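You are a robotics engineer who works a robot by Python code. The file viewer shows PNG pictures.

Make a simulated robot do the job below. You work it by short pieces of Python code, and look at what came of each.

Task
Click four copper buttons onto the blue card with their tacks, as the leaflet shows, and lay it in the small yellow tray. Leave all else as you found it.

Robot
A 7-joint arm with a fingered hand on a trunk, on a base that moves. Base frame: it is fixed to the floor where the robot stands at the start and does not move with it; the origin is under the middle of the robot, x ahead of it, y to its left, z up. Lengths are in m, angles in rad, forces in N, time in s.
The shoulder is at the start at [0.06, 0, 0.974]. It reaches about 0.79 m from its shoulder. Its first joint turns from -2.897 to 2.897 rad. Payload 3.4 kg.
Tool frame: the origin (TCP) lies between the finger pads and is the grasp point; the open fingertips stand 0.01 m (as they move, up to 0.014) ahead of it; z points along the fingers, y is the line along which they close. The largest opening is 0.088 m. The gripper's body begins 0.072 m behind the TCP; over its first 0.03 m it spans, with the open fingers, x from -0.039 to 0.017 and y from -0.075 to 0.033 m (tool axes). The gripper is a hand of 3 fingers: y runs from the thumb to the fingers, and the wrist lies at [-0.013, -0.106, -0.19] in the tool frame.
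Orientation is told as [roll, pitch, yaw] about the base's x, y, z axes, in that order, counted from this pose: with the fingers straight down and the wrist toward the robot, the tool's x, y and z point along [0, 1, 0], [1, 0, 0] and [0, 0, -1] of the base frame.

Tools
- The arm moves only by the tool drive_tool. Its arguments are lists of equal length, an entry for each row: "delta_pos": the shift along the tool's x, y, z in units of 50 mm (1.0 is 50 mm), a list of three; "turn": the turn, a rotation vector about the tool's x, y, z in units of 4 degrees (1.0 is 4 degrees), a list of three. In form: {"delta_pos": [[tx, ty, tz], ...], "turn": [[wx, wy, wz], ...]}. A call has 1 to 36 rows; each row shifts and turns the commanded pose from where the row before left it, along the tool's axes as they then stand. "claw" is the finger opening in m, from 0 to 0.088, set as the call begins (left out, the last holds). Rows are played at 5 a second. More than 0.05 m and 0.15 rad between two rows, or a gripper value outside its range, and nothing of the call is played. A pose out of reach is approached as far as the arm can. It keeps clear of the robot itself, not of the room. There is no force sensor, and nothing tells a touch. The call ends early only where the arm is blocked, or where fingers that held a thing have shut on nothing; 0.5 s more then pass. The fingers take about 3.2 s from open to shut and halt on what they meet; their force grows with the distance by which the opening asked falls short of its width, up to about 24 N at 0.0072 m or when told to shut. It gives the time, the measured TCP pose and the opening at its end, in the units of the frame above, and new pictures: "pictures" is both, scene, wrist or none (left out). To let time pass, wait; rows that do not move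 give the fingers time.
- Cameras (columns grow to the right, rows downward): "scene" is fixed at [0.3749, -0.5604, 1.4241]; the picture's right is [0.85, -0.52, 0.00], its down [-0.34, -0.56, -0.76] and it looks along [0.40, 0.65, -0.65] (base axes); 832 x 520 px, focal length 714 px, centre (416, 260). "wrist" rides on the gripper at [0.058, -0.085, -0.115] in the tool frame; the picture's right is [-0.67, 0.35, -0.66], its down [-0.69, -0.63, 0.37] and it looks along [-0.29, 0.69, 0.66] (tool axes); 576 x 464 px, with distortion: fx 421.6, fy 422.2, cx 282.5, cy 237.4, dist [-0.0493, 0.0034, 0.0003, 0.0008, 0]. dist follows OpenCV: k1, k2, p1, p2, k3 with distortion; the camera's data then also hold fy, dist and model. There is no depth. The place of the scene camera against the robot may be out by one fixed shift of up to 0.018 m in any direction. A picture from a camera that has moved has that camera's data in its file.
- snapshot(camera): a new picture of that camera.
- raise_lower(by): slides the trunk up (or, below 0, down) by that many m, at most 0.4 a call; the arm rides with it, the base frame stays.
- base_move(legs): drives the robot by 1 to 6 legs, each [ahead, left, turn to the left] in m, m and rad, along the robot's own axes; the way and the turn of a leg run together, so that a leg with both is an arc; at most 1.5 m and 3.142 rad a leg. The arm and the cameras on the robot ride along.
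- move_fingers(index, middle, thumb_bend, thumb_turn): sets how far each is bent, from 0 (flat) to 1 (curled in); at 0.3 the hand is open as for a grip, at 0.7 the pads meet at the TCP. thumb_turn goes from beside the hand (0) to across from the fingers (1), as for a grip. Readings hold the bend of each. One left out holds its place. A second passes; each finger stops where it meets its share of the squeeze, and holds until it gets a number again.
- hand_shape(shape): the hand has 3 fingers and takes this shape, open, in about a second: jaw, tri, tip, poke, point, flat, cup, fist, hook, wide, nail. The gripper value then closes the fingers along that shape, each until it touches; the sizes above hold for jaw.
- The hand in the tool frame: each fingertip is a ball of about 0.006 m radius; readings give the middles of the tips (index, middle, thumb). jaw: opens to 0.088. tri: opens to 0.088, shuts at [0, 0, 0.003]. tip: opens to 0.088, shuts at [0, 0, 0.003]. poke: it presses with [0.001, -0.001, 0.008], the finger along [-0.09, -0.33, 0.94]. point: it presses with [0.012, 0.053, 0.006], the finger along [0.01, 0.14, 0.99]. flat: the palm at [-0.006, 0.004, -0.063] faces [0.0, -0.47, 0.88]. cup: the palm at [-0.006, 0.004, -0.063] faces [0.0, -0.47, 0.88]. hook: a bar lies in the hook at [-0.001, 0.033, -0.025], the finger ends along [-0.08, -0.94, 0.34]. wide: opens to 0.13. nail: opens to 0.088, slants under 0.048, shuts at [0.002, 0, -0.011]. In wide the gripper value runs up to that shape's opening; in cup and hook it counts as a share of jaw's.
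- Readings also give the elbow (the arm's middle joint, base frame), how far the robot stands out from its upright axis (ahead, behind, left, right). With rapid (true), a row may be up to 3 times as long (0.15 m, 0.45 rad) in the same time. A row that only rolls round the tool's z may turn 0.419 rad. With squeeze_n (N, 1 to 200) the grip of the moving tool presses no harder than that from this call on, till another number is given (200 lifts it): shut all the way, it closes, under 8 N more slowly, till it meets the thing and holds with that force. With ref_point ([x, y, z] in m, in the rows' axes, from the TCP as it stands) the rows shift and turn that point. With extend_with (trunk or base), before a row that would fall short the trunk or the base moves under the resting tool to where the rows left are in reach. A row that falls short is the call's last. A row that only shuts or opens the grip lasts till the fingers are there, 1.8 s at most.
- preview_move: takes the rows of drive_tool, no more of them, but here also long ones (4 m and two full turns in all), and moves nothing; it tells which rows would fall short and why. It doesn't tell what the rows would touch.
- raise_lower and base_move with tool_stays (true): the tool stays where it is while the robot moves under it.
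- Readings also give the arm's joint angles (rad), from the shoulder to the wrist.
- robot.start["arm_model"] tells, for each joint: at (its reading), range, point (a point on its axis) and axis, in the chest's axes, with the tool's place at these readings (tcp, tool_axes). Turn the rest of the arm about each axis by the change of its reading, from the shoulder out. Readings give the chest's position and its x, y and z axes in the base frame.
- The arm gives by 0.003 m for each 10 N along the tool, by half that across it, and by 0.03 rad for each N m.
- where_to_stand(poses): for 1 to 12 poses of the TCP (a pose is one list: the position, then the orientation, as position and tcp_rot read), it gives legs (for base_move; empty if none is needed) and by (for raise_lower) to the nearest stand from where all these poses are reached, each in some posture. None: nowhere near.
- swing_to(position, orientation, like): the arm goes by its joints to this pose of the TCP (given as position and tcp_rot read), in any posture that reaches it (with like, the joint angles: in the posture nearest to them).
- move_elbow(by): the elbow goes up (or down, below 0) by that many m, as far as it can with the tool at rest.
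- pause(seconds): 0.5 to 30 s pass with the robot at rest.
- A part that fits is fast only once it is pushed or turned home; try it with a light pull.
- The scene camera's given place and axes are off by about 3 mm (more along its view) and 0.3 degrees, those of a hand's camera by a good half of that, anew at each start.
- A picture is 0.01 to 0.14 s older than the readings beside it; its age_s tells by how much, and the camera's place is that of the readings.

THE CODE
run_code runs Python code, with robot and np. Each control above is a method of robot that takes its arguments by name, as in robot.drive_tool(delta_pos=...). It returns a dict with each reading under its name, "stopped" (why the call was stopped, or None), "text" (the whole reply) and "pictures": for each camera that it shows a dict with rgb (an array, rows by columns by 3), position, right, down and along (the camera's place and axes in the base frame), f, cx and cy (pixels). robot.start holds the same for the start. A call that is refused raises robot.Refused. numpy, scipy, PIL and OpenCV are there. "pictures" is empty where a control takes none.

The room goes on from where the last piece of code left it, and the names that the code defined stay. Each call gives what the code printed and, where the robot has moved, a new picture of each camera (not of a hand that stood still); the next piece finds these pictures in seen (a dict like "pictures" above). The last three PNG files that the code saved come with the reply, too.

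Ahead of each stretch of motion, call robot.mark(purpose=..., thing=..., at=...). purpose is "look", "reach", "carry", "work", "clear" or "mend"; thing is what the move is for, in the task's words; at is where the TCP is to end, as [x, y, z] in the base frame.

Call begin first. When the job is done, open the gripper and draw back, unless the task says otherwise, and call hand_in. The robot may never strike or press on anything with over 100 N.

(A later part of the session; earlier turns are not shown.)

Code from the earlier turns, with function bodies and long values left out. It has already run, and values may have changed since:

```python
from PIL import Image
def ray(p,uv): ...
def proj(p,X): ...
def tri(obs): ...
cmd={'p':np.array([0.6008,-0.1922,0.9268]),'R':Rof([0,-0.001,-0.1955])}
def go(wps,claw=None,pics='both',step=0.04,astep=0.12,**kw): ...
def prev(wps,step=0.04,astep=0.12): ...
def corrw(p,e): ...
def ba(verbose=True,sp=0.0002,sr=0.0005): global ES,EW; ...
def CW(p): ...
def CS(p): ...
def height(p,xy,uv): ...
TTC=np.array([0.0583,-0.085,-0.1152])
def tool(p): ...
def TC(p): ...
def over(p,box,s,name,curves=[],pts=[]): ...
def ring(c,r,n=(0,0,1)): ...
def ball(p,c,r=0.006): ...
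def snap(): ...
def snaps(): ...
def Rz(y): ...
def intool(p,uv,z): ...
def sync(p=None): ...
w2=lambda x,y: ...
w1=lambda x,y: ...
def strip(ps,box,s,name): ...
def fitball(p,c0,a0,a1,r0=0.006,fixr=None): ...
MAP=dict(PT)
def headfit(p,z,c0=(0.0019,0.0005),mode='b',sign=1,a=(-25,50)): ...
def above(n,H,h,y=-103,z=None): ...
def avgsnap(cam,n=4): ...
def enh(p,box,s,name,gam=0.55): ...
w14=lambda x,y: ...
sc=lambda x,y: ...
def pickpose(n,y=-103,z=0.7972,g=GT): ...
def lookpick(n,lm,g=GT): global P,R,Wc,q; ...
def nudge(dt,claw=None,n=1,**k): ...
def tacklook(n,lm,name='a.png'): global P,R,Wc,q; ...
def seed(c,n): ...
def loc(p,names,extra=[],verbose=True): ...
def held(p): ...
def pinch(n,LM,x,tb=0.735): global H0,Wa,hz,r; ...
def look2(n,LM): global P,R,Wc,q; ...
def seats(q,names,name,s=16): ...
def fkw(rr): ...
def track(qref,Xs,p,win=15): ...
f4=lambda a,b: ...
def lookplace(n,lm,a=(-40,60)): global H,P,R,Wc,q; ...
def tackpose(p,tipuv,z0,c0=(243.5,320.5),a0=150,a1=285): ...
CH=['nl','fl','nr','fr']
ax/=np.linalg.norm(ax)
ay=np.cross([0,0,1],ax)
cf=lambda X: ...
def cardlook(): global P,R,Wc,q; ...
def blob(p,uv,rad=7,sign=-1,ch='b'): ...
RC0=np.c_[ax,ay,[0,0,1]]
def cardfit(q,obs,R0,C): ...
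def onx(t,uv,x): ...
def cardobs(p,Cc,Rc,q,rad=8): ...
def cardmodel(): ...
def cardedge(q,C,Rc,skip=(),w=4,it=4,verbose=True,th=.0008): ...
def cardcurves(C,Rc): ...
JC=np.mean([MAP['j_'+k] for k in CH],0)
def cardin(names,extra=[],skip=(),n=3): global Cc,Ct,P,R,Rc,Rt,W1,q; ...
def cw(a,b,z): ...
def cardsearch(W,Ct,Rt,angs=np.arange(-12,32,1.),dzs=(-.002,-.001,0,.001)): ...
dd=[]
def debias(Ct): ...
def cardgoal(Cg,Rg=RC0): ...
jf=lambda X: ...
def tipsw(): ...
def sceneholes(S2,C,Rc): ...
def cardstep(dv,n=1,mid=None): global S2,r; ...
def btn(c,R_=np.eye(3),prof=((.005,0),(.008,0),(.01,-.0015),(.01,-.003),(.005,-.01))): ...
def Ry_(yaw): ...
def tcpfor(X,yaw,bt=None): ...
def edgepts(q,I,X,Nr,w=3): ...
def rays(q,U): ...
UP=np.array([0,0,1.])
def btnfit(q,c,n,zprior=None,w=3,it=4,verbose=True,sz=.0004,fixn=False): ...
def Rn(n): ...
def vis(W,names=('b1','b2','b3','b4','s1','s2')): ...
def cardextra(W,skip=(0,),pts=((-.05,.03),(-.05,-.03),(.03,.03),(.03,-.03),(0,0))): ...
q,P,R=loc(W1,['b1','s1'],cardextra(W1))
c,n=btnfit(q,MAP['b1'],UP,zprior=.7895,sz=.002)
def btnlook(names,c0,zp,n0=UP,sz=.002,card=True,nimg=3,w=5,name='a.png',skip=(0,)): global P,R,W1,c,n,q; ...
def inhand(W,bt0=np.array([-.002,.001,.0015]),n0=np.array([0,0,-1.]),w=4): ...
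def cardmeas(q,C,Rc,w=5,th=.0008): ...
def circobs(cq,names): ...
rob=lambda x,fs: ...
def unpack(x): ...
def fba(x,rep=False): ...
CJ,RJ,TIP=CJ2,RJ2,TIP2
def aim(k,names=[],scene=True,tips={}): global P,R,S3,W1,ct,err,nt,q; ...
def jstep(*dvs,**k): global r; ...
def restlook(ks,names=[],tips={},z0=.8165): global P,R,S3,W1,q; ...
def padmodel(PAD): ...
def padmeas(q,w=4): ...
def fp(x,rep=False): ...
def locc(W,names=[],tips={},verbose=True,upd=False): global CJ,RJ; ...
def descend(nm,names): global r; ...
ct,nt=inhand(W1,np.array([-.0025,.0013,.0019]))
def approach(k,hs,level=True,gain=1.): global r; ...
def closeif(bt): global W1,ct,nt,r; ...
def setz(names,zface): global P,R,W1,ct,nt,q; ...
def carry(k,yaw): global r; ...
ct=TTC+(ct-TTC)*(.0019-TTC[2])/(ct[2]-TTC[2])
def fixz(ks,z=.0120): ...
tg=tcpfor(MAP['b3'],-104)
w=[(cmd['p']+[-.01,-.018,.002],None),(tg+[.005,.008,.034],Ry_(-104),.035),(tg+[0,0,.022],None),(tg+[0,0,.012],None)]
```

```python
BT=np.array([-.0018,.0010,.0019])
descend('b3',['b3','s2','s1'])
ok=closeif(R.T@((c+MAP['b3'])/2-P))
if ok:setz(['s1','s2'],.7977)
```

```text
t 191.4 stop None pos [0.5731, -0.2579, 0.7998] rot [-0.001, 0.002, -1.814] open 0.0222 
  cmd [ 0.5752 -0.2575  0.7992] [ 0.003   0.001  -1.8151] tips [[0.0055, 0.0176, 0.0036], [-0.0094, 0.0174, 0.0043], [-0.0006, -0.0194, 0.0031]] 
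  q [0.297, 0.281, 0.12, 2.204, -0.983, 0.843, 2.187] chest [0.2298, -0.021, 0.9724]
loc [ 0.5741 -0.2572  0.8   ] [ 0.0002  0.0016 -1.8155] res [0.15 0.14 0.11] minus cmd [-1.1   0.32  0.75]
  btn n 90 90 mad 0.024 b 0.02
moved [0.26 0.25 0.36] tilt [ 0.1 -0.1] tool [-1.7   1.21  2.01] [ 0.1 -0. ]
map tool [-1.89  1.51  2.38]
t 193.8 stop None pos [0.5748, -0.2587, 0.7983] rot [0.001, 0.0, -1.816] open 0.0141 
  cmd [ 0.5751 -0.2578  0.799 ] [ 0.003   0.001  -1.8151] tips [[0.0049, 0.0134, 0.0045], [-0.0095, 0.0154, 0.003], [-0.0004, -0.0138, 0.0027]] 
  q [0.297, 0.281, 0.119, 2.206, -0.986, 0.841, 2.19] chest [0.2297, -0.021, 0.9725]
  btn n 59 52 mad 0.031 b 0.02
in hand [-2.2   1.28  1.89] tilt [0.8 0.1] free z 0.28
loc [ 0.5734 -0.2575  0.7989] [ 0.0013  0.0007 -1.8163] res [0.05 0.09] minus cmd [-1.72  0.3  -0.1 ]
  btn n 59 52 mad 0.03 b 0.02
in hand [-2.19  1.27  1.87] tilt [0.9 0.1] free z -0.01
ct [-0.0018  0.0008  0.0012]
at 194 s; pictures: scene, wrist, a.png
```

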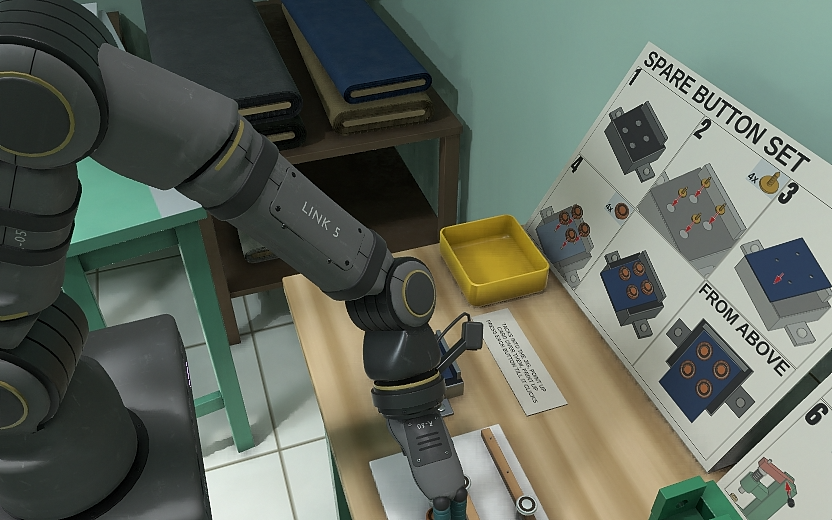

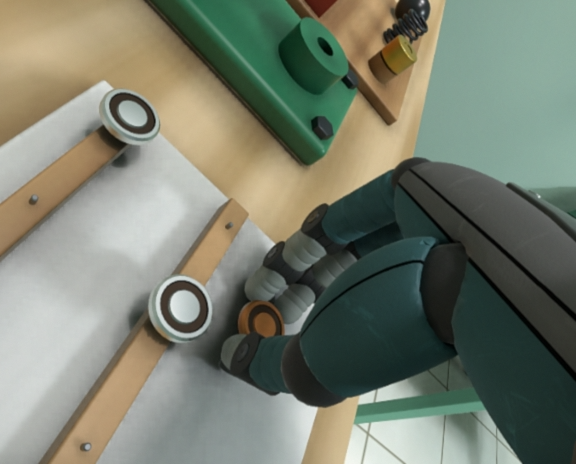

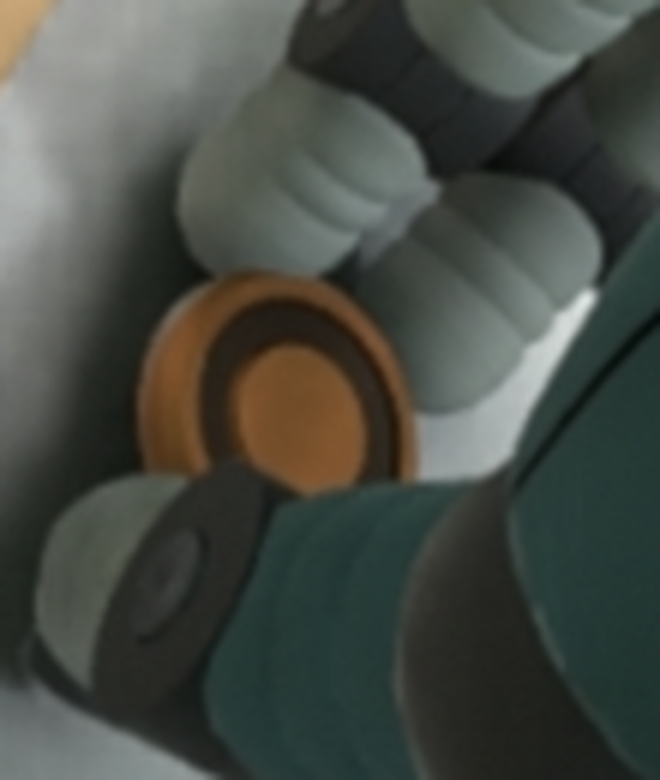

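```python
ct=TTC+(ct-TTC)*(.0014-TTC[2])/(ct[2]-TTC[2])
OFF=np.array([.0003,.0008,0.0006])
carry('nr',-141)
aim('nr',['s1','b_fr','b_fl'],scene=False);print([jf(x) for x in tipsw()])
```

```text
t 196.7 stop None pos [0.6373, -0.1066, 0.8257] rot [0.013, -0.006, -2.463] open 0.0132 
  cmd [ 0.6382 -0.1057  0.8256] [ 0.0163 -0.0024 -2.4609] tips [[0.0049, 0.0134, 0.0045], [-0.0095, 0.0154, 0.003], [-0.0004, -0.0138, 0.0027]] 
  q [0.023, 0.536, 0.286, 1.73, -0.51, 1.485, 2.738] chest [0.23, -0.0208, 0.9728]
  btn n 56 49 mad 0.036 b 0.06
in hand [-1.77  0.55  1.39] tilt [ 0.4 -0.2] free z -1.68
  card [ 0  9 16 26] [0.41, 0.5, 0.12] pad [30  9  0 27] [-0.12, 1.32, -0.35] [-0.02 -0.07  0.08  0.22 -0.32 -0.29] 
  corr [ 0.2  1.4 -1.   1.1  0.4 -0.8] card shift [ 0.18 -0.08] 0.21
locc [ 0.6375 -0.1041  0.8269] minus cmd [-0.78  1.67  1.3 ]
bottom - tip (jig axes) [-0.86  0.71  4.72] tilt [0.  0.7]
[array([-18.19, -28.3 ,  18.04]), array([-30.65, -20.77,  19.36]), array([-5.19, -3.81, 19.62])]
at 197 s; pictures: scene, wrist, a.png, b.png
```

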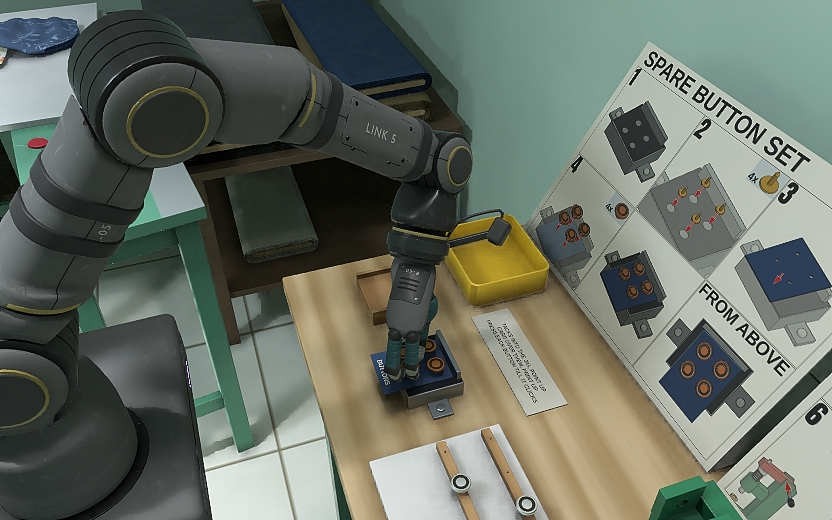

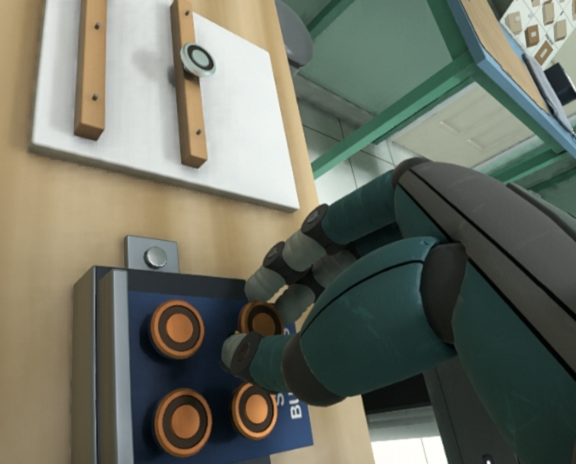

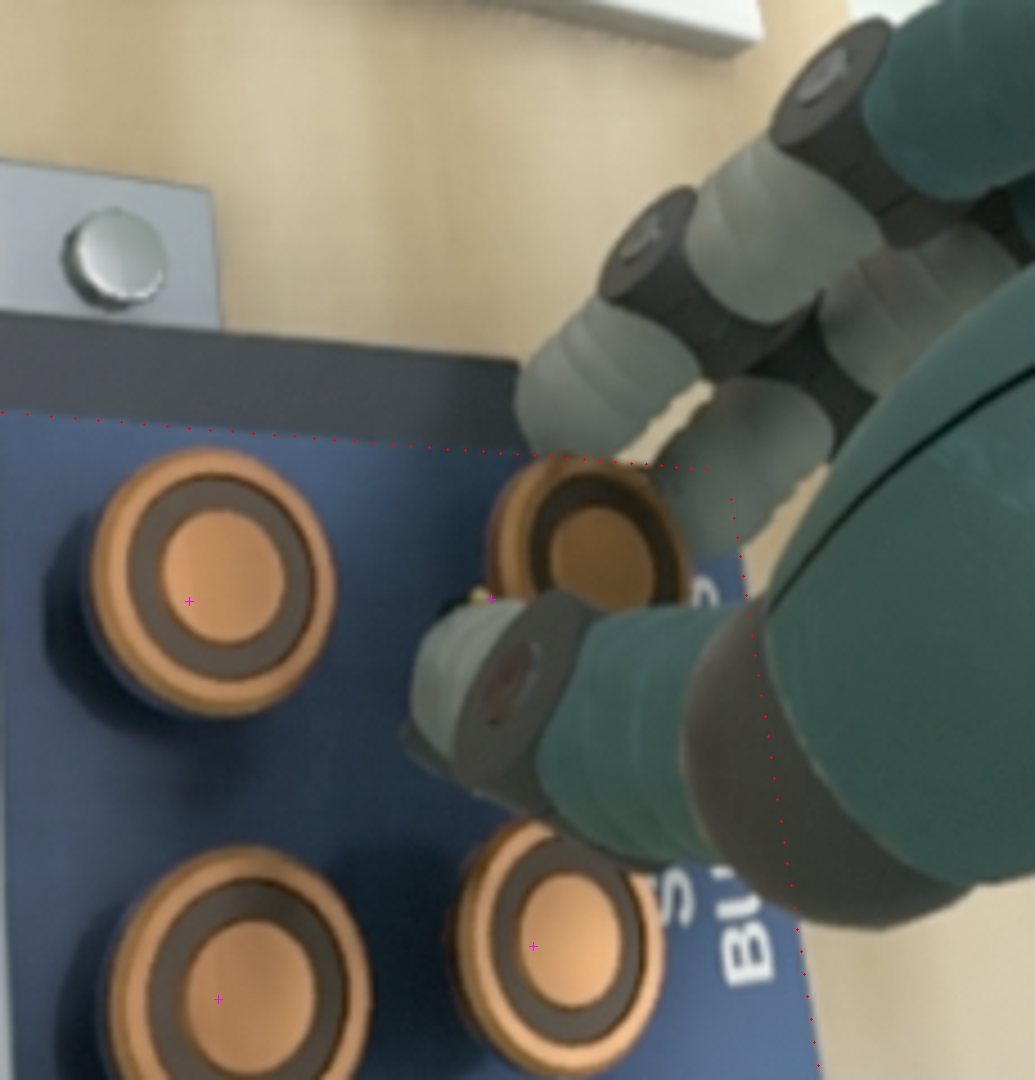

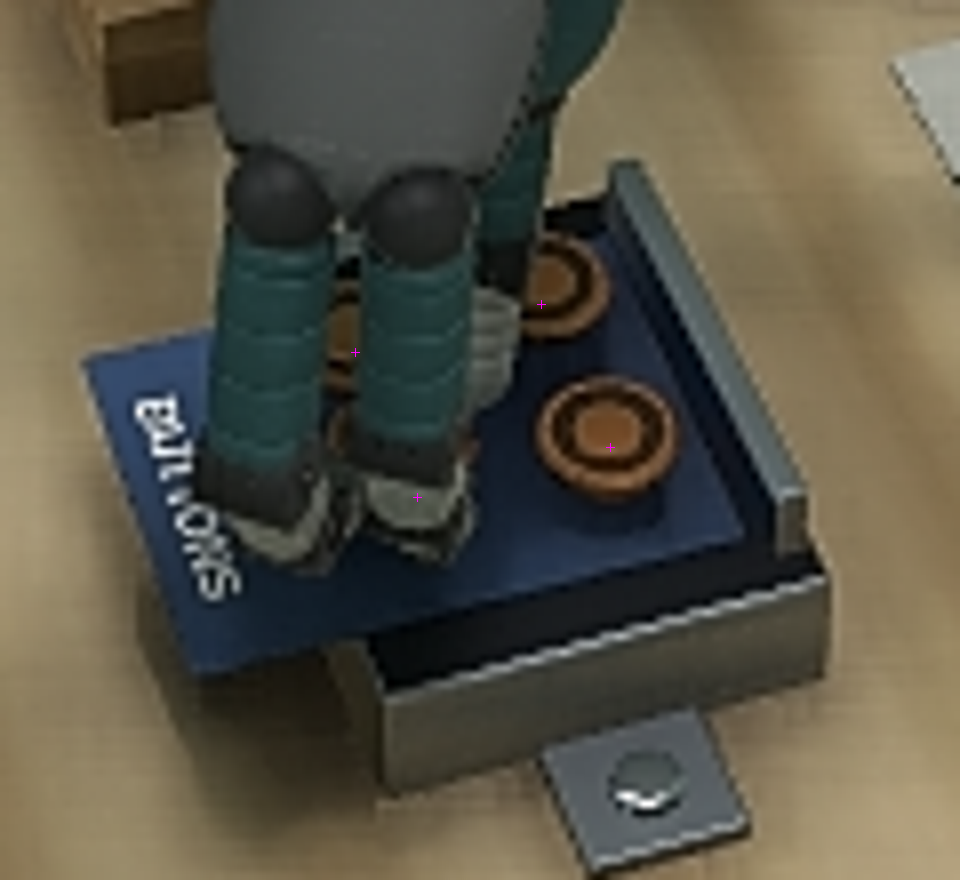

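```python
approach('nr',[3,1.4],level=False)
aim('nr',['s1','b_fr','b_fl'],scene=False)
if np.linalg.norm(err[:2])<.0009:
    approach('nr',[-.9,-3.4],level=False,gain=.7)
    aim('nr',['s1','b_fr','b_fl'],scene=False);print([jf(x) for x in tipsw()])
```

```text
t 197.6 stop None pos [0.6385, -0.1071, 0.8218] rot [0.013, -0.006, -2.463] open 0.014 
  cmd [ 0.6389 -0.1066  0.8223] [ 0.0163 -0.0024 -2.4609] tips [[0.0049, 0.0134, 0.0045], [-0.0095, 0.0154, 0.003], [-0.0004, -0.0138, 0.0027]] 
  q [0.024, 0.545, 0.283, 1.728, -0.513, 1.477, 2.737] chest [0.23, -0.0208, 0.9728]
  btn n 60 52 mad 0.043 b 0.06
in hand [-1.83  0.5   1.38] tilt [0.5 0.8] free z -2.11
  card [ 0  8 13 22] [0.74, 0.41, 0.19] pad [30  1  0 27] [-0.0, -0.2, -0.23] [-0.08 -0.03  0.22  0.09 -0.19 -0.19] 
  corr [ 0.   0.6 -0.4  1.4 -0.   0.3] card shift [ 0.13 -0.09] 0.42
locc [ 0.6385 -0.1056  0.8228] minus cmd [-0.45  0.98  0.55]
bottom - tip (jig axes) [ 0.54 -0.39  0.66] tilt [-0.5 -0.2]
t 198.4 stop None pos [0.6387, -0.1072, 0.8197] rot [0.013, -0.006, -2.463] open 0.0131 
  cmd [ 0.6386 -0.1063  0.8182] [ 0.0163 -0.0024 -2.4609] tips [[0.0049, 0.0134, 0.0045], [-0.0095, 0.0154, 0.003], [-0.0004, -0.0138, 0.0027]] 
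  q [0.023, 0.552, 0.281, 1.731, -0.515, 1.468, 2.742] chest [0.23, -0.0208, 0.9728]
  btn n 54 45 mad 0.065 b 0.12
in hand [-1.5  -0.12  1.36] tilt [ 1.9 -3.7] free z -5.45
  card [ 0  7 14 22] [0.76, 0.34, -0.07] pad [30  1  0 26] [0.01, -0.2, -0.12] [-0.03 -0.07  0.25  0.11 -0.19 -0.23] 
  corr [ 0.2  1.7 -0.2  1.4  0.3 -0.7] card shift [ 0.12 -0.45] 0.25
locc [ 0.638  -0.1053  0.8188] minus cmd [-0.64  0.93  0.59]
bottom - tip (jig axes) [-0.04 -0.39 -3.32] tilt [3.4 2.5]
[array([-17.38, -29.45,   9.95]), array([-29.86, -21.94,  11.27]), array([-4.44, -4.93, 11.53])]
at 199 s; pictures: scene, wrist, a.png, b.png
```

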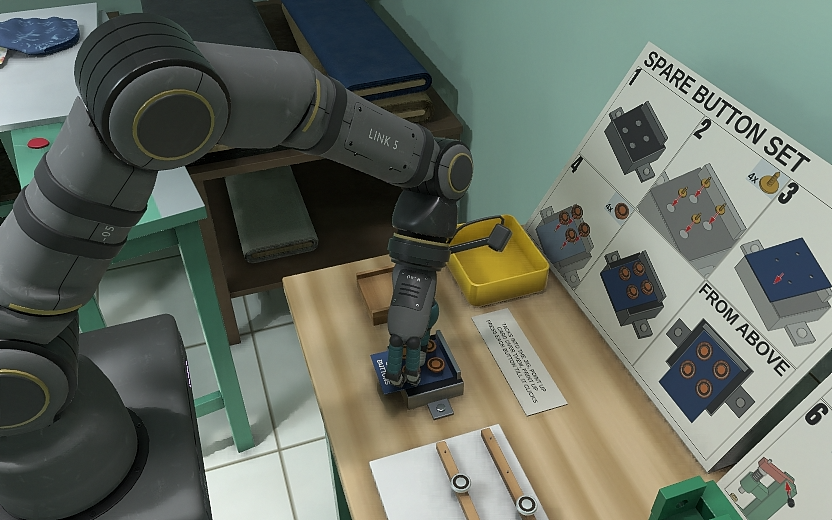

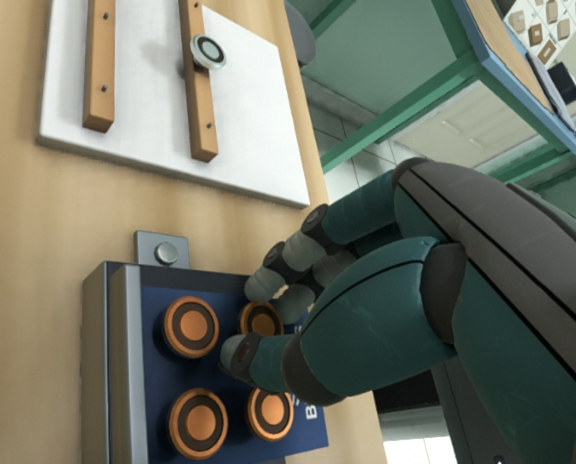

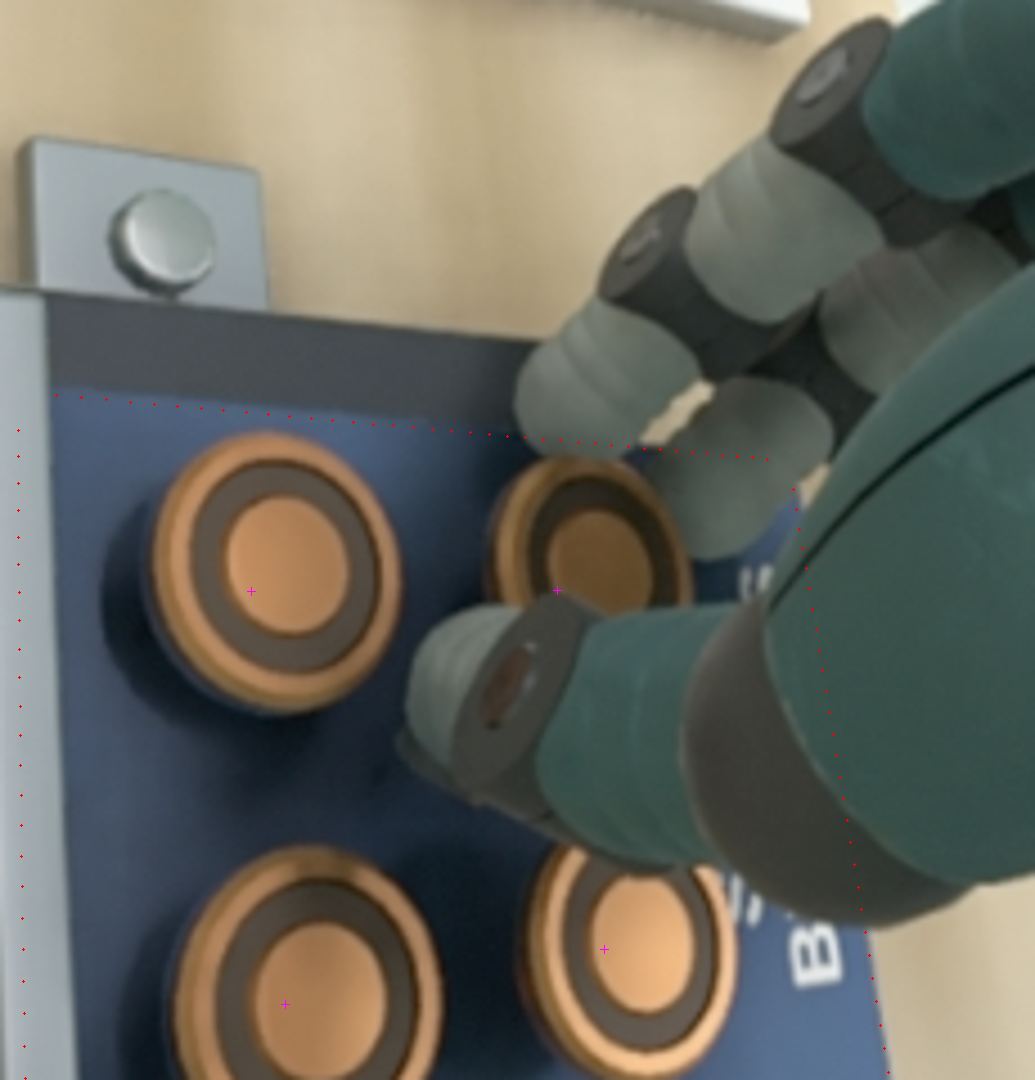

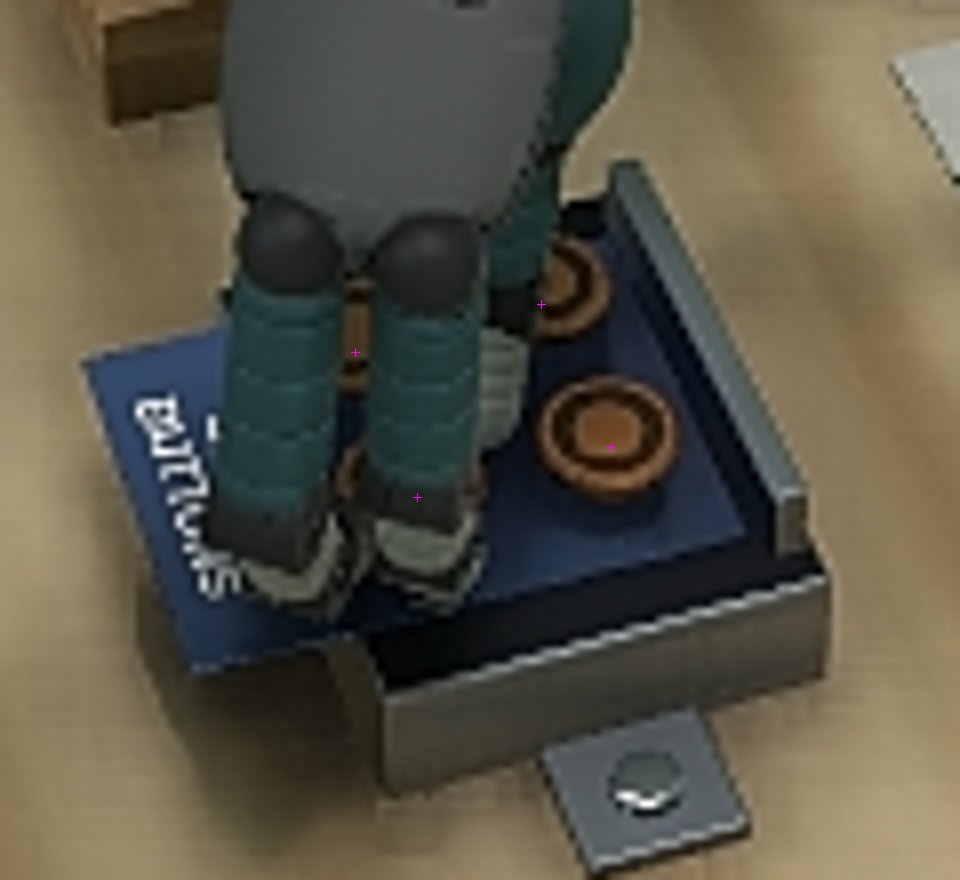

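```python
S3=avgsnap('scene',10);cs=CS(S3);cs2=dict(cs);cs2['rgb']=(255*(cs['rgb']/255.)**.6).astype(np.uint8)
W1=avgsnap('wrist',8);q,P,R=locc(W1,['s1','b_fr','b_fl'],verbose=False)
ct,nt=inhand(W1,ct,nt)
ims=[]
for z in (.0014,-.0016):
    c_=P+R@(TTC+(ct-TTC)*(z-TTC[2])/(ct[2]-TTC[2]));print(z,jf(c_))
    over(cs2,(392,350,432,390),14,'t.png',btn(c_,prof=((.00793,0),(.01,-.002))));ims.append(np.array(Image.open('t.png')))
over(cs2,(392,350,432,390),14,'t.png');ims.append(np.array(Image.open('t.png')))
Image.fromarray(np.hstack(ims)).save('a.png')
q2=dict(q);q2['rgb']=(255*(q['rgb']/255.)**.55).astype(np.uint8)
over(q2,(215,275,315,375),10,'b.png',btn(P+R@ct,Rn(R@nt),prof=((.00493,0),(.00793,0),(.01,-.0029))))
```

```text
btn n 54 45 mad 0.065 b 0.12
in hand [-1.53 -0.17  1.35] tilt [ 1.5 -4.2] free z -6.26
0.0014 [-13.89 -13.95  14.08]
-0.0016 [-11.34 -13.17  17.09]
at 199 s; pictures: t.png, a.png, b.png
```

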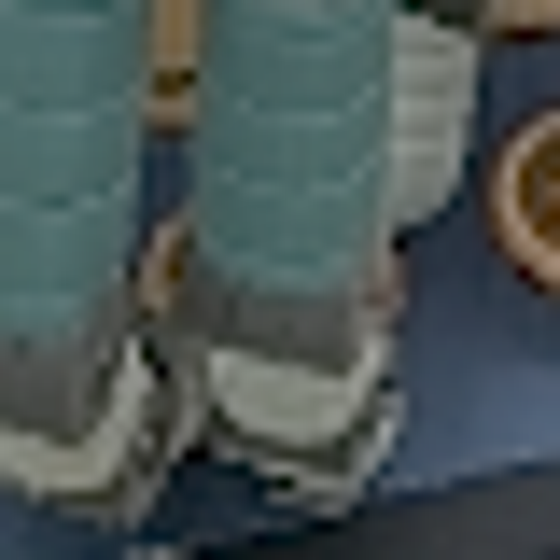

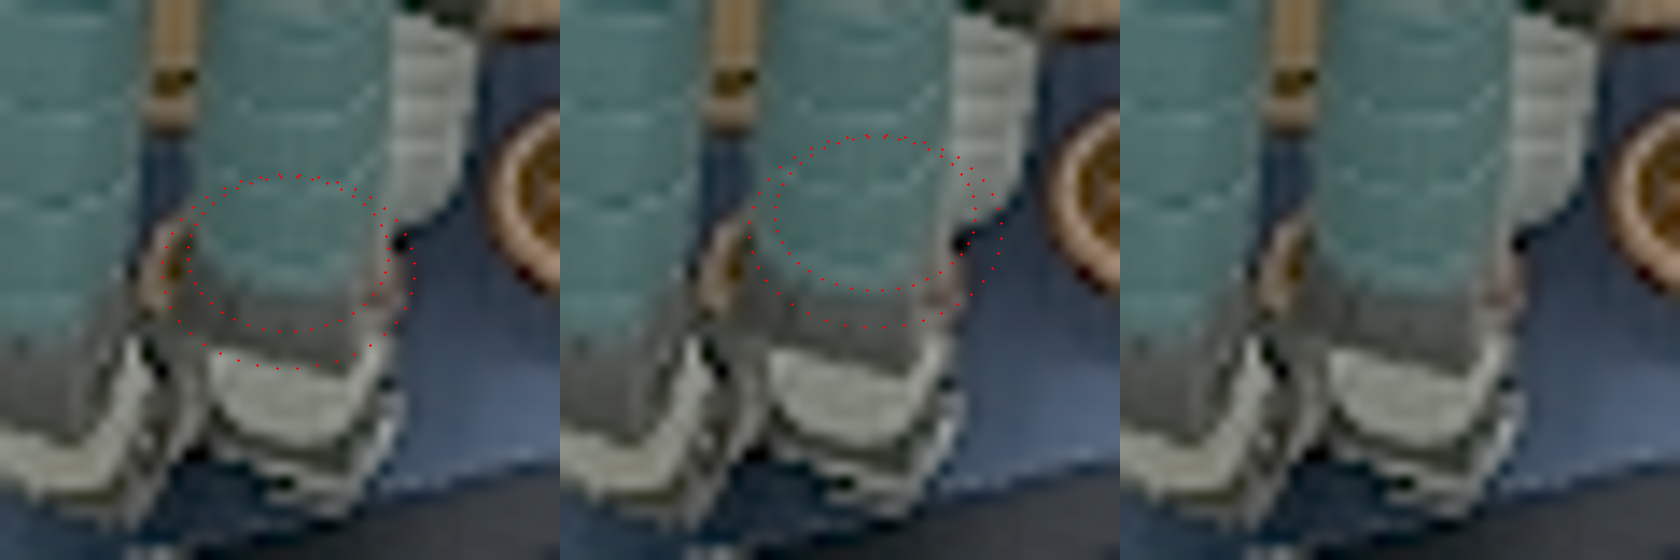

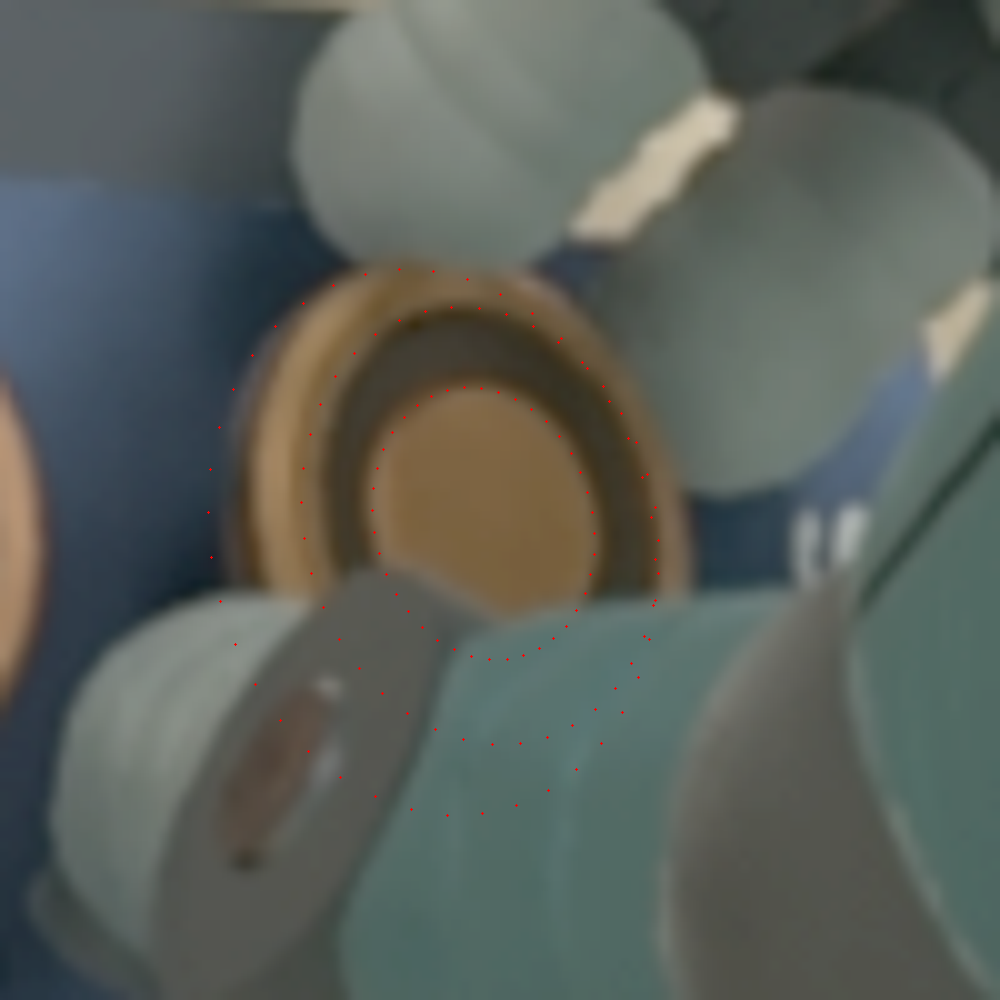

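```python
robot.mark(purpose='clear',thing='copper button',at=list(cmd['p']+[0,0,.02]))
jstep([0,0,-.5],[0,0,-.5],[0,0,-.5],[0,0,5],[0,0,20],claw=.022,squeeze_n=8)
o=restlook(['nr','fr','fl','nl'],['s1'],z0=.8153)
fixz(CH)
```

```text
t 200.8 stop None pos [0.6369, -0.1069, 0.839] rot [0.013, -0.006, -2.463] open 0.0198 
  cmd [ 0.6386 -0.1063  0.8382] [ 0.0163 -0.0024 -2.4609] tips [[0.0054, 0.0174, 0.0042], [-0.009, 0.0168, 0.0034], [0.0, -0.0178, 0.0037]] 
  q [0.023, 0.51, 0.283, 1.724, -0.501, 1.51, 2.717] chest [0.23, -0.0208, 0.9728]
  card [ 0 15 15 36] [0.14, 0.48, 0.22] pad [30  8  0 28] [0.06, -0.39, 0.08] [-0.01  0.08] 
  corr [ 0.8  0.4 -0.   1.5 -0.6 -0.4] card shift [ 0.18 -0.13] 0.23
locc [ 0.6378 -0.1042  0.8387] minus cmd [-0.86  2.02  0.45]
  btn n 67 56 mad 0.046 b 0.06
nr wrist [ 0.96  0.28 14.41] tilt [-0.5  0.4]
  btn n 62 46 mad 0.148 b 0.16
nr two cams [-0.44  0.46 13.35] [0.0007, 0.0007]
  btn n 90 90 mad 0.023 b -0.02
fr wrist [-0.3  -0.54 12.87] tilt [-0.3 -0.2]
  btn n 90 76 mad 0.076 b 0.17
fr two cams [-0.73 -0.76 11.96] [0.0, 0.0]
  btn n 90 90 mad 0.03 b -0.02
fl wrist [ 0.15  0.48 12.72] tilt [-0.  0.]
  btn n 62 50 mad 0.091 b 0.16
fl two cams [-0.22  0.42 11.84] [0.0001, 0.0001]
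  btn n 90 68 mad 0.037 b -0.0
nl wrist [-0.3   0.22 12.27] tilt [ 0.2 -0.3]
  btn n 13 4 mad 0.028 b 0.21
nl two cams [-0.92  0.25 11.46] [0.0001, 0.0001]
nl [-0.48  0.22 12.02] [ 0.4 -0.2]
fl [-0.18  0.48 12.08] [0.7 0.1]
nr [-0.75 -0.32 12.02] [ 0.7 -0.1]
fr [-0.7  -0.71 12.09] [ 0.5 -0. ]
at 201 s; pictures: scene, wrist, a.png, b.png
```

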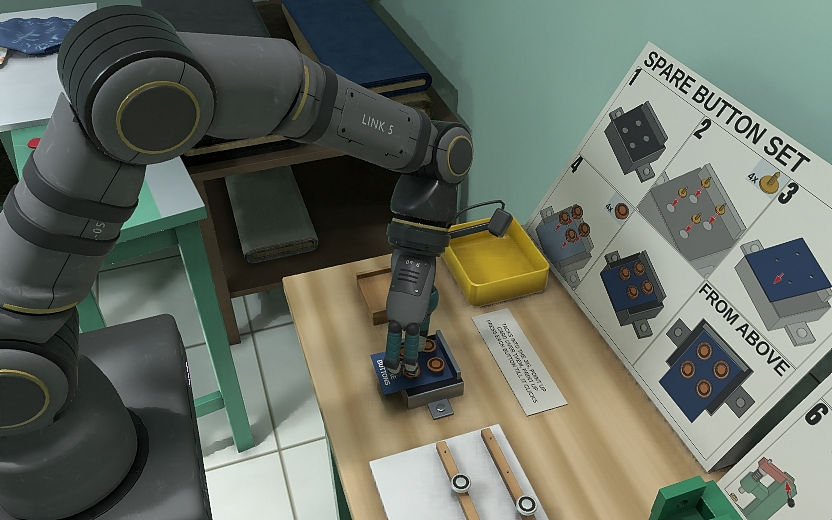

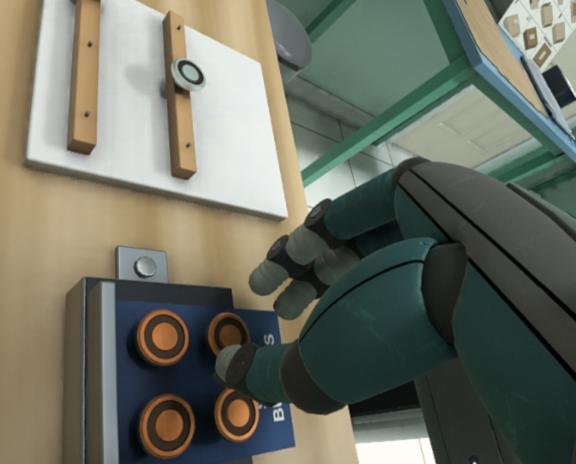

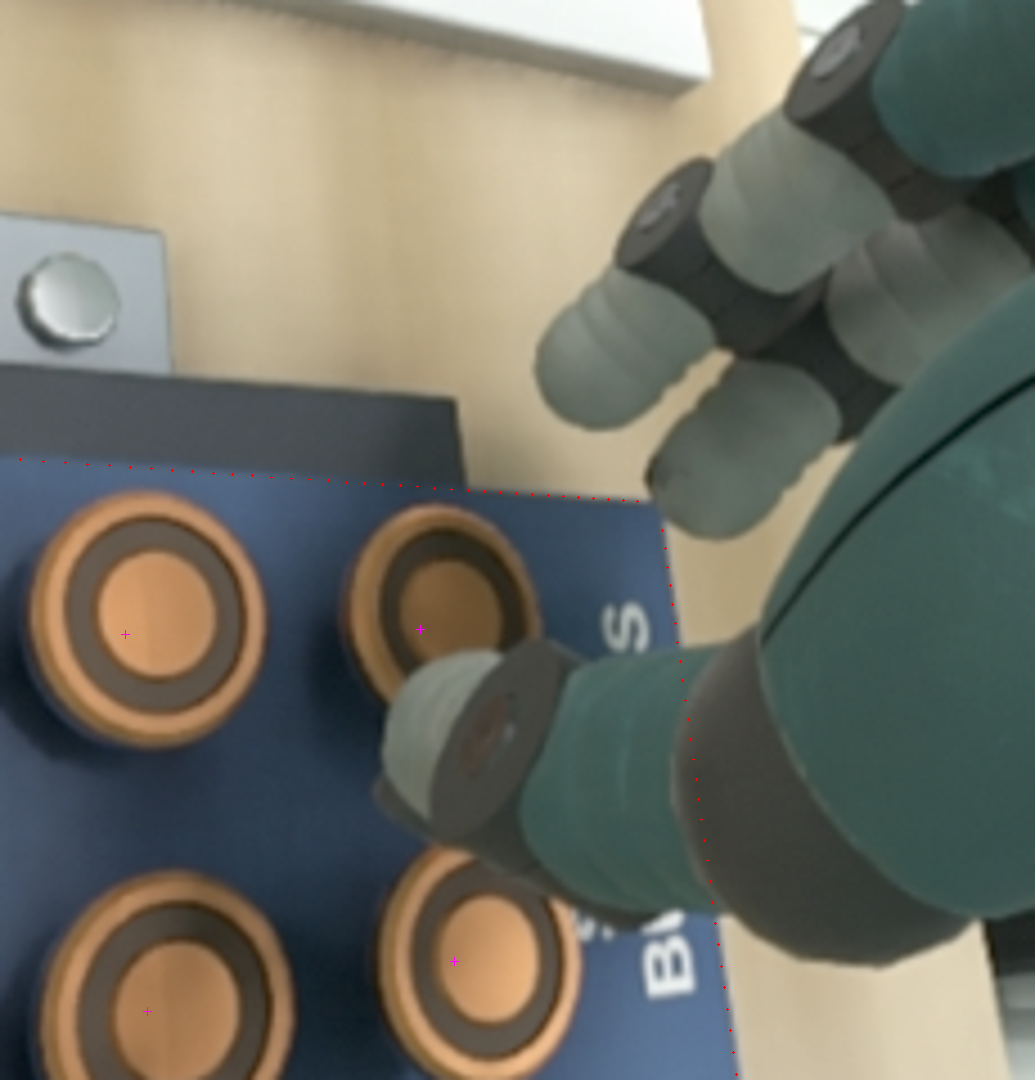

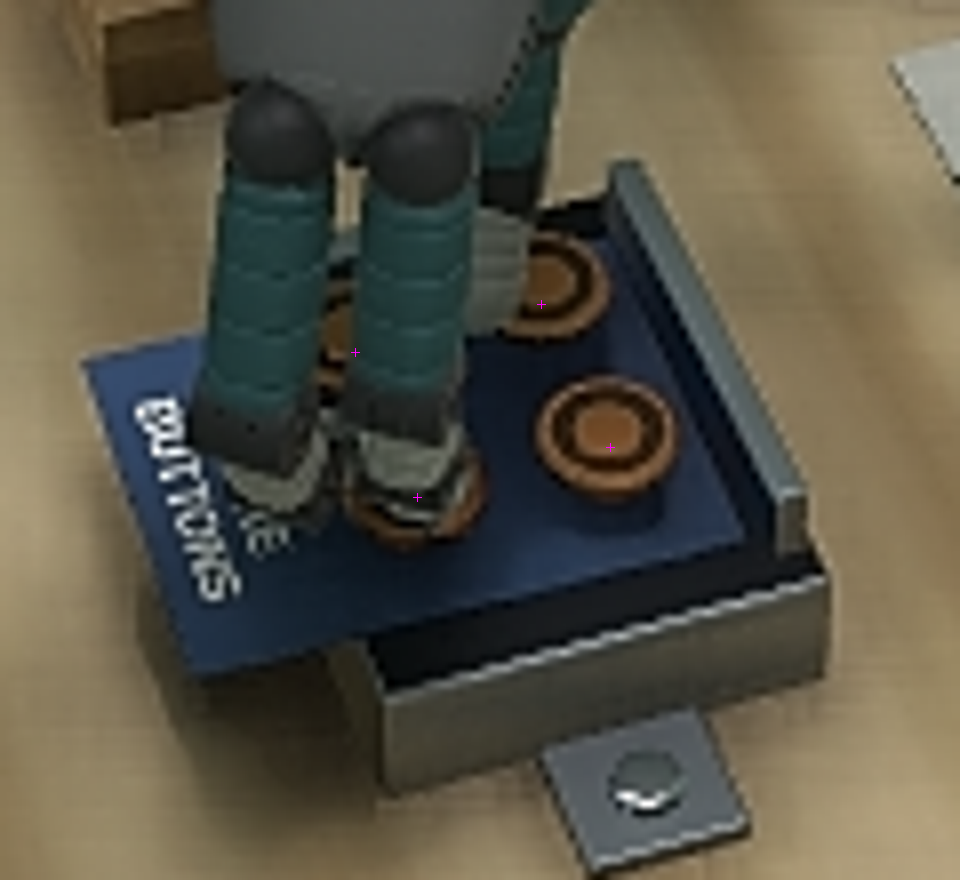

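```python
for k,v in {'fr':(-.72,-.74),'fl':(-.2,.42),'nl':(-.48,.15),'nr':(-.75,-.3)}.items():MAP['b_'+k]=np.r_[(TIP[k]+RC0@np.r_[v,0]*1e-3)[:2],JC[2]+.012]
locc(W1,['s1'],upd=True,verbose=False)
def Rpoke(yaw):
    Ra=Ry_(yaw);f=Ra@np.array([-.09,-.33,.94]);f/=np.linalg.norm(f);return Rn(-f).T@Ra
PK=np.array([.002,.0017,.0036])   # expected centre of the poking tip
Rp=Rpoke(-100)
OFF=np.array([-.0005,.0008,.0006])
tg=MAP['b_nr']+[0,0,.0058+.008]-Rp@PK-OFF
robot.mark(purpose='reach',thing='copper button',at=list(tg-[0,0,.008]))
prev([(tg+[0,0,.004],Rp),(tg,None),(tg-[0,0,.02],None),(tg+.028*ax+.028*ay-[0,0,.02],None)])
r=robot.hand_shape(shape='poke');print(r['fingertips'],r['bend'])
r=go([(tg+[0,0,.003],Rp),(tg,None)],pics=None)
W1=avgsnap('wrist',3);q,P,R=locc(W1,['s1','b_fr','b_fl']);print([jf(x) for x in tipsw()],jf(MAP['b_nr']))
S3=avgsnap('scene',8);SP0=S3
over(q,(60,150,400,464),3,'a.png',[ball(q,tipsw()[0],.0057)])
over(CS(S3),(350,290,490,420),7,'b.png',[ball(CS(S3),tipsw()[0],.0057)])
```

```text
10 every row is in reach
fingertips at the last pose, as now bent (base frame): [[0.669, -0.1, 0.814], [0.655, -0.097, 0.813], [0.67, -0.066, 0.803]]
[[0.0022, 0.0015, 0.0024], [-0.0073, -0.0035, -0.0369], [0.012, 0.0031, -0.0314]] [0.7, 0.91, 1.0, 0.88]
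t 204.5 stop None pos [0.6335, -0.1036, 0.8315] rot [0.097, -0.338, -1.762] open 0.0 
  cmd [ 0.6345 -0.1018  0.8311] [ 0.0955 -0.3362 -1.761 ] tips [[0.002, 0.0012, 0.003], [-0.0066, -0.0024, -0.0401], [0.0055, -0.0027, -0.0338]] 
  q [-0.161, 0.45, 0.337, 2.047, -1.035, 1.415, 2.677] chest [0.2299, -0.0207, 0.9727]
  card [12 15 23 10] [1.52, 0.29, 0.05, 0.36] pad [ 4  3 19 15] [0.37, -1.47, -1.46, 0.23] [-0.04 -0.11  0.07  0.06 -0.13  0.18] 
  corr [0.2 1.8 0.  0.  0.8 1.1] card shift [ 0.1  -0.19] -0.31
locc [ 0.6336 -0.1011  0.8318] minus cmd [-0.93  0.73  0.61]
[array([-14.99, -14.84,  25.37]), array([-28.1 ,   2.17,  63.88]), array([-15.42,   1.05,  58.97])] [-15.15 -14.33  12.  ]
at 204 s; pictures: scene, wrist, a.png, b.png
```

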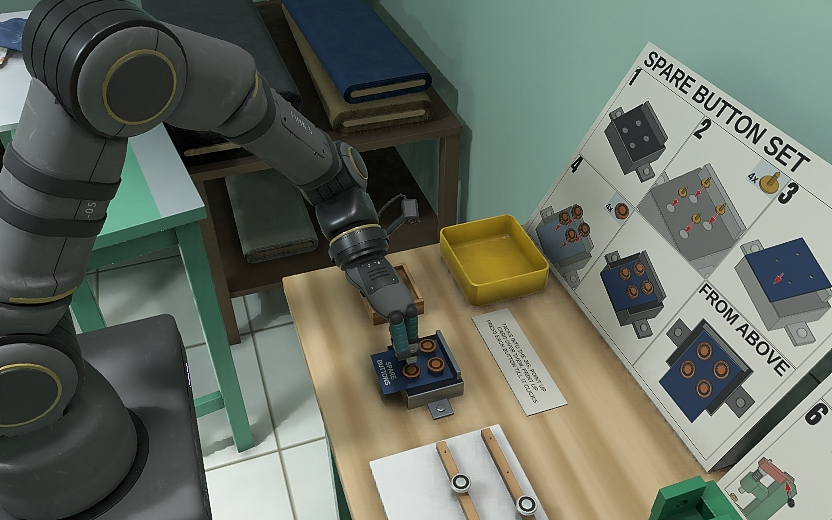

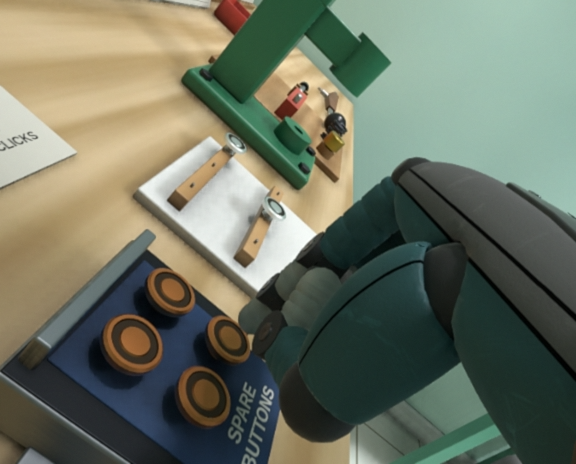

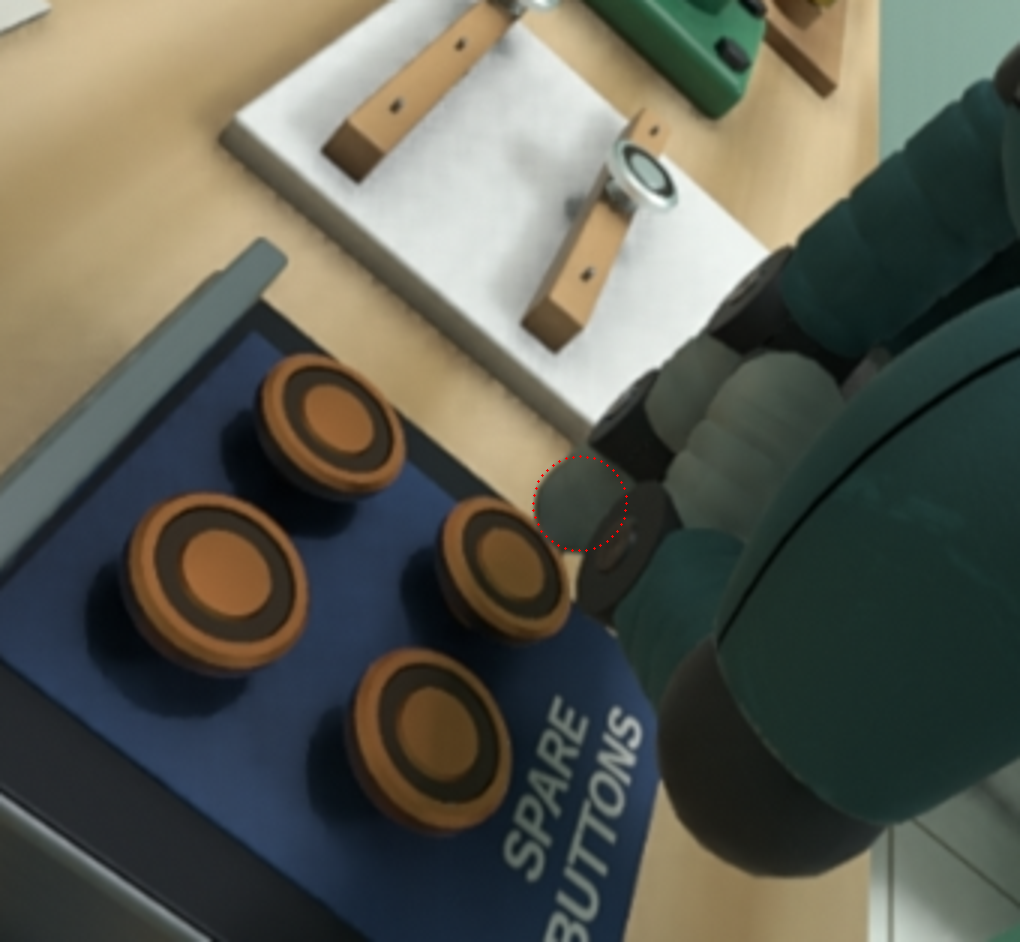

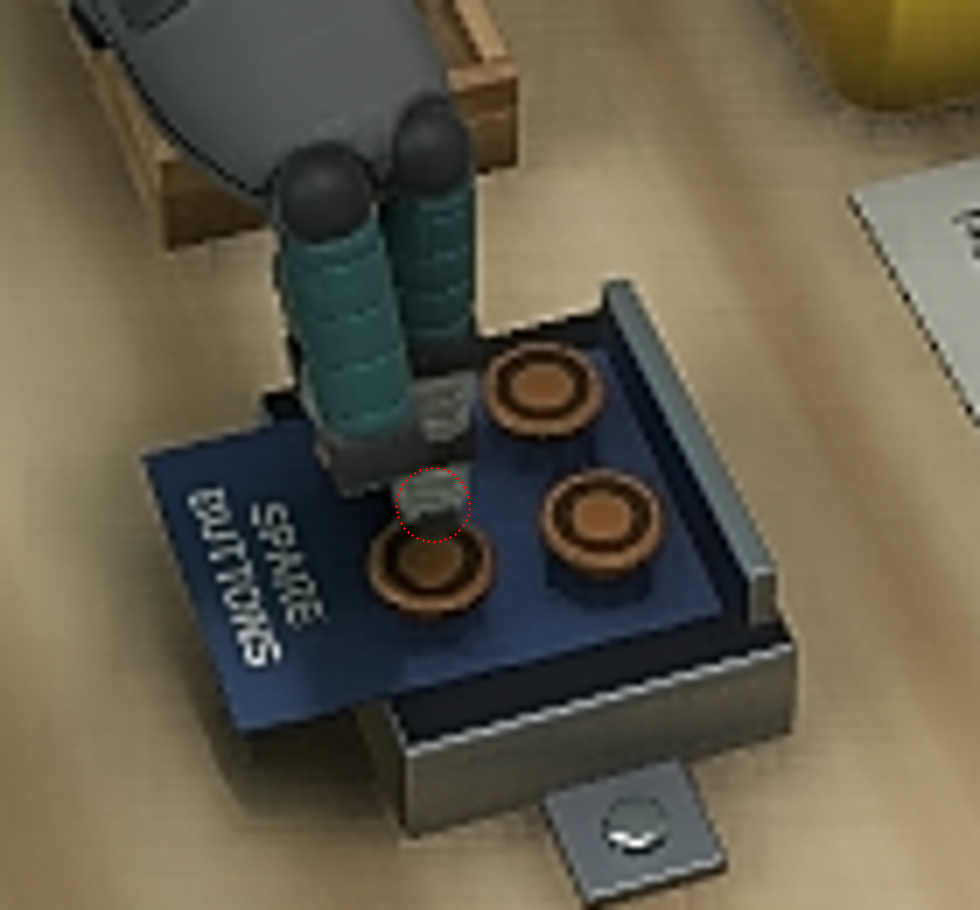

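```python
def scenez(S,ks):
    cs=CS(S);o={}
    for k in ks:
        try:
            c2,_=btnfit(cs,MAP['b_'+k],UP,zprior=MAP['b_'+k][2],sz=.00005,w=2.2,it=5,fixn=True,verbose=False);o[k]=(jf(c2)-jf(MAP['b_'+k]))[:2]
        except Exception:pass
    return o
def heights(ks,names=['s1']):
    global W1,S3,q,P,R
    W1=avgsnap('wrist',3);q,P,R=locc(W1,names,verbose=False);S3=avgsnap('scene',6);cs=CS(S3)
    print('tip',jf(tipsw()[0]),'give',((P-cmd['p'])@RC0*1e3).round(1))
    for k in ks:
        try:
            c_,n_=btnfit(q,MAP['b_'+k]-[0,0,.0005],UP,zprior=MAP['b_'+k][2]-.0005,sz=.0001,w=4,it=5,verbose=False)
            o_,d_=ray(q,proj(q,c_));t_=((MAP['b_'+k]-o_)[:2]@d_[:2])/(d_[:2]@d_[:2]);s_=f"{k} wrist-only h {jf(o_+t_*d_)[2]} tilt {np.degrees(n_@RC0)[:2].round(1)}"
            try:
                c2,_=btnfit(cs,c_,UP,zprior=c_[2],sz=.0001,w=2.2,it=5,fixn=True,verbose=False)
                Xb,e=tri([(q,proj(q,c_)),(cs,proj(cs,c2)-np.mean(dd,0))]);s_+=f" two cams {jf(Xb)} {e}"
            except Exception:pass
            print(s_)
        except Exception:print(k,'fail')
    over(q,(60,200,400,464),3,'a.png');over(cs,(350,290,490,420),7,'b.png')
heights(CH)
robot.mark(purpose='work',thing='copper button',at=list(cmd['p']-[0,0,.0136]))
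PH=cmd['p'].copy()
jstep([0,.4,-6],[0,.4,-8.5],[0,.2,-11],[0,0,-13.6])
heights(CH)
```

```text
tip [-14.92 -15.21  25.34] give [-1.   0.2  0.6]
nl wrist-only h 12.28 tilt [0.3 0.6]
fl wrist-only h 12.44 tilt [0.1 0.3] two cams [13.9  14.47 12.08] [0.0001, 0.0001]
nr wrist-only h 12.24 tilt [0.5 0.6] two cams [-15.22 -14.72  11.92] [0.0001, 0.0001]
fr wrist-only h 12.26 tilt [-0.1  0.3] two cams [ 13.45 -15.04  12.1 ] [0.0001, 0.0001]
t 205.7 stop None pos [0.6339, -0.1027, 0.8216] rot [0.099, -0.34, -1.764] open 0.0 
  cmd [ 0.6345 -0.1018  0.8175] [ 0.0955 -0.3362 -1.761 ] tips [[0.002, 0.0012, 0.003], [-0.0066, -0.0024, -0.0401], [0.0055, -0.0027, -0.0338]] 
  q [-0.168, 0.482, 0.328, 2.044, -1.045, 1.403, 2.705] chest [0.2296, -0.0206, 0.9728]
tip [-15.06 -15.03  14.67] give [-1.1  0.3  3.5]
nl wrist-only h 11.91 tilt [2.  4.2]
fl wrist-only h 12.46 tilt [0.  0.4] two cams [13.94 14.45 12.11] [0.0001, 0.0001]
nr wrist-only h 12.16 tilt [10.  11.9] two cams [-15.04 -15.77  11.21] [0.0, 0.0]
fr wrist-only h 12.35 tilt [0.  0.6] two cams [ 13.51 -15.1   12.16] [0.0001, 0.0001]
at 206 s; pictures: scene, wrist, a.png, b.png
```

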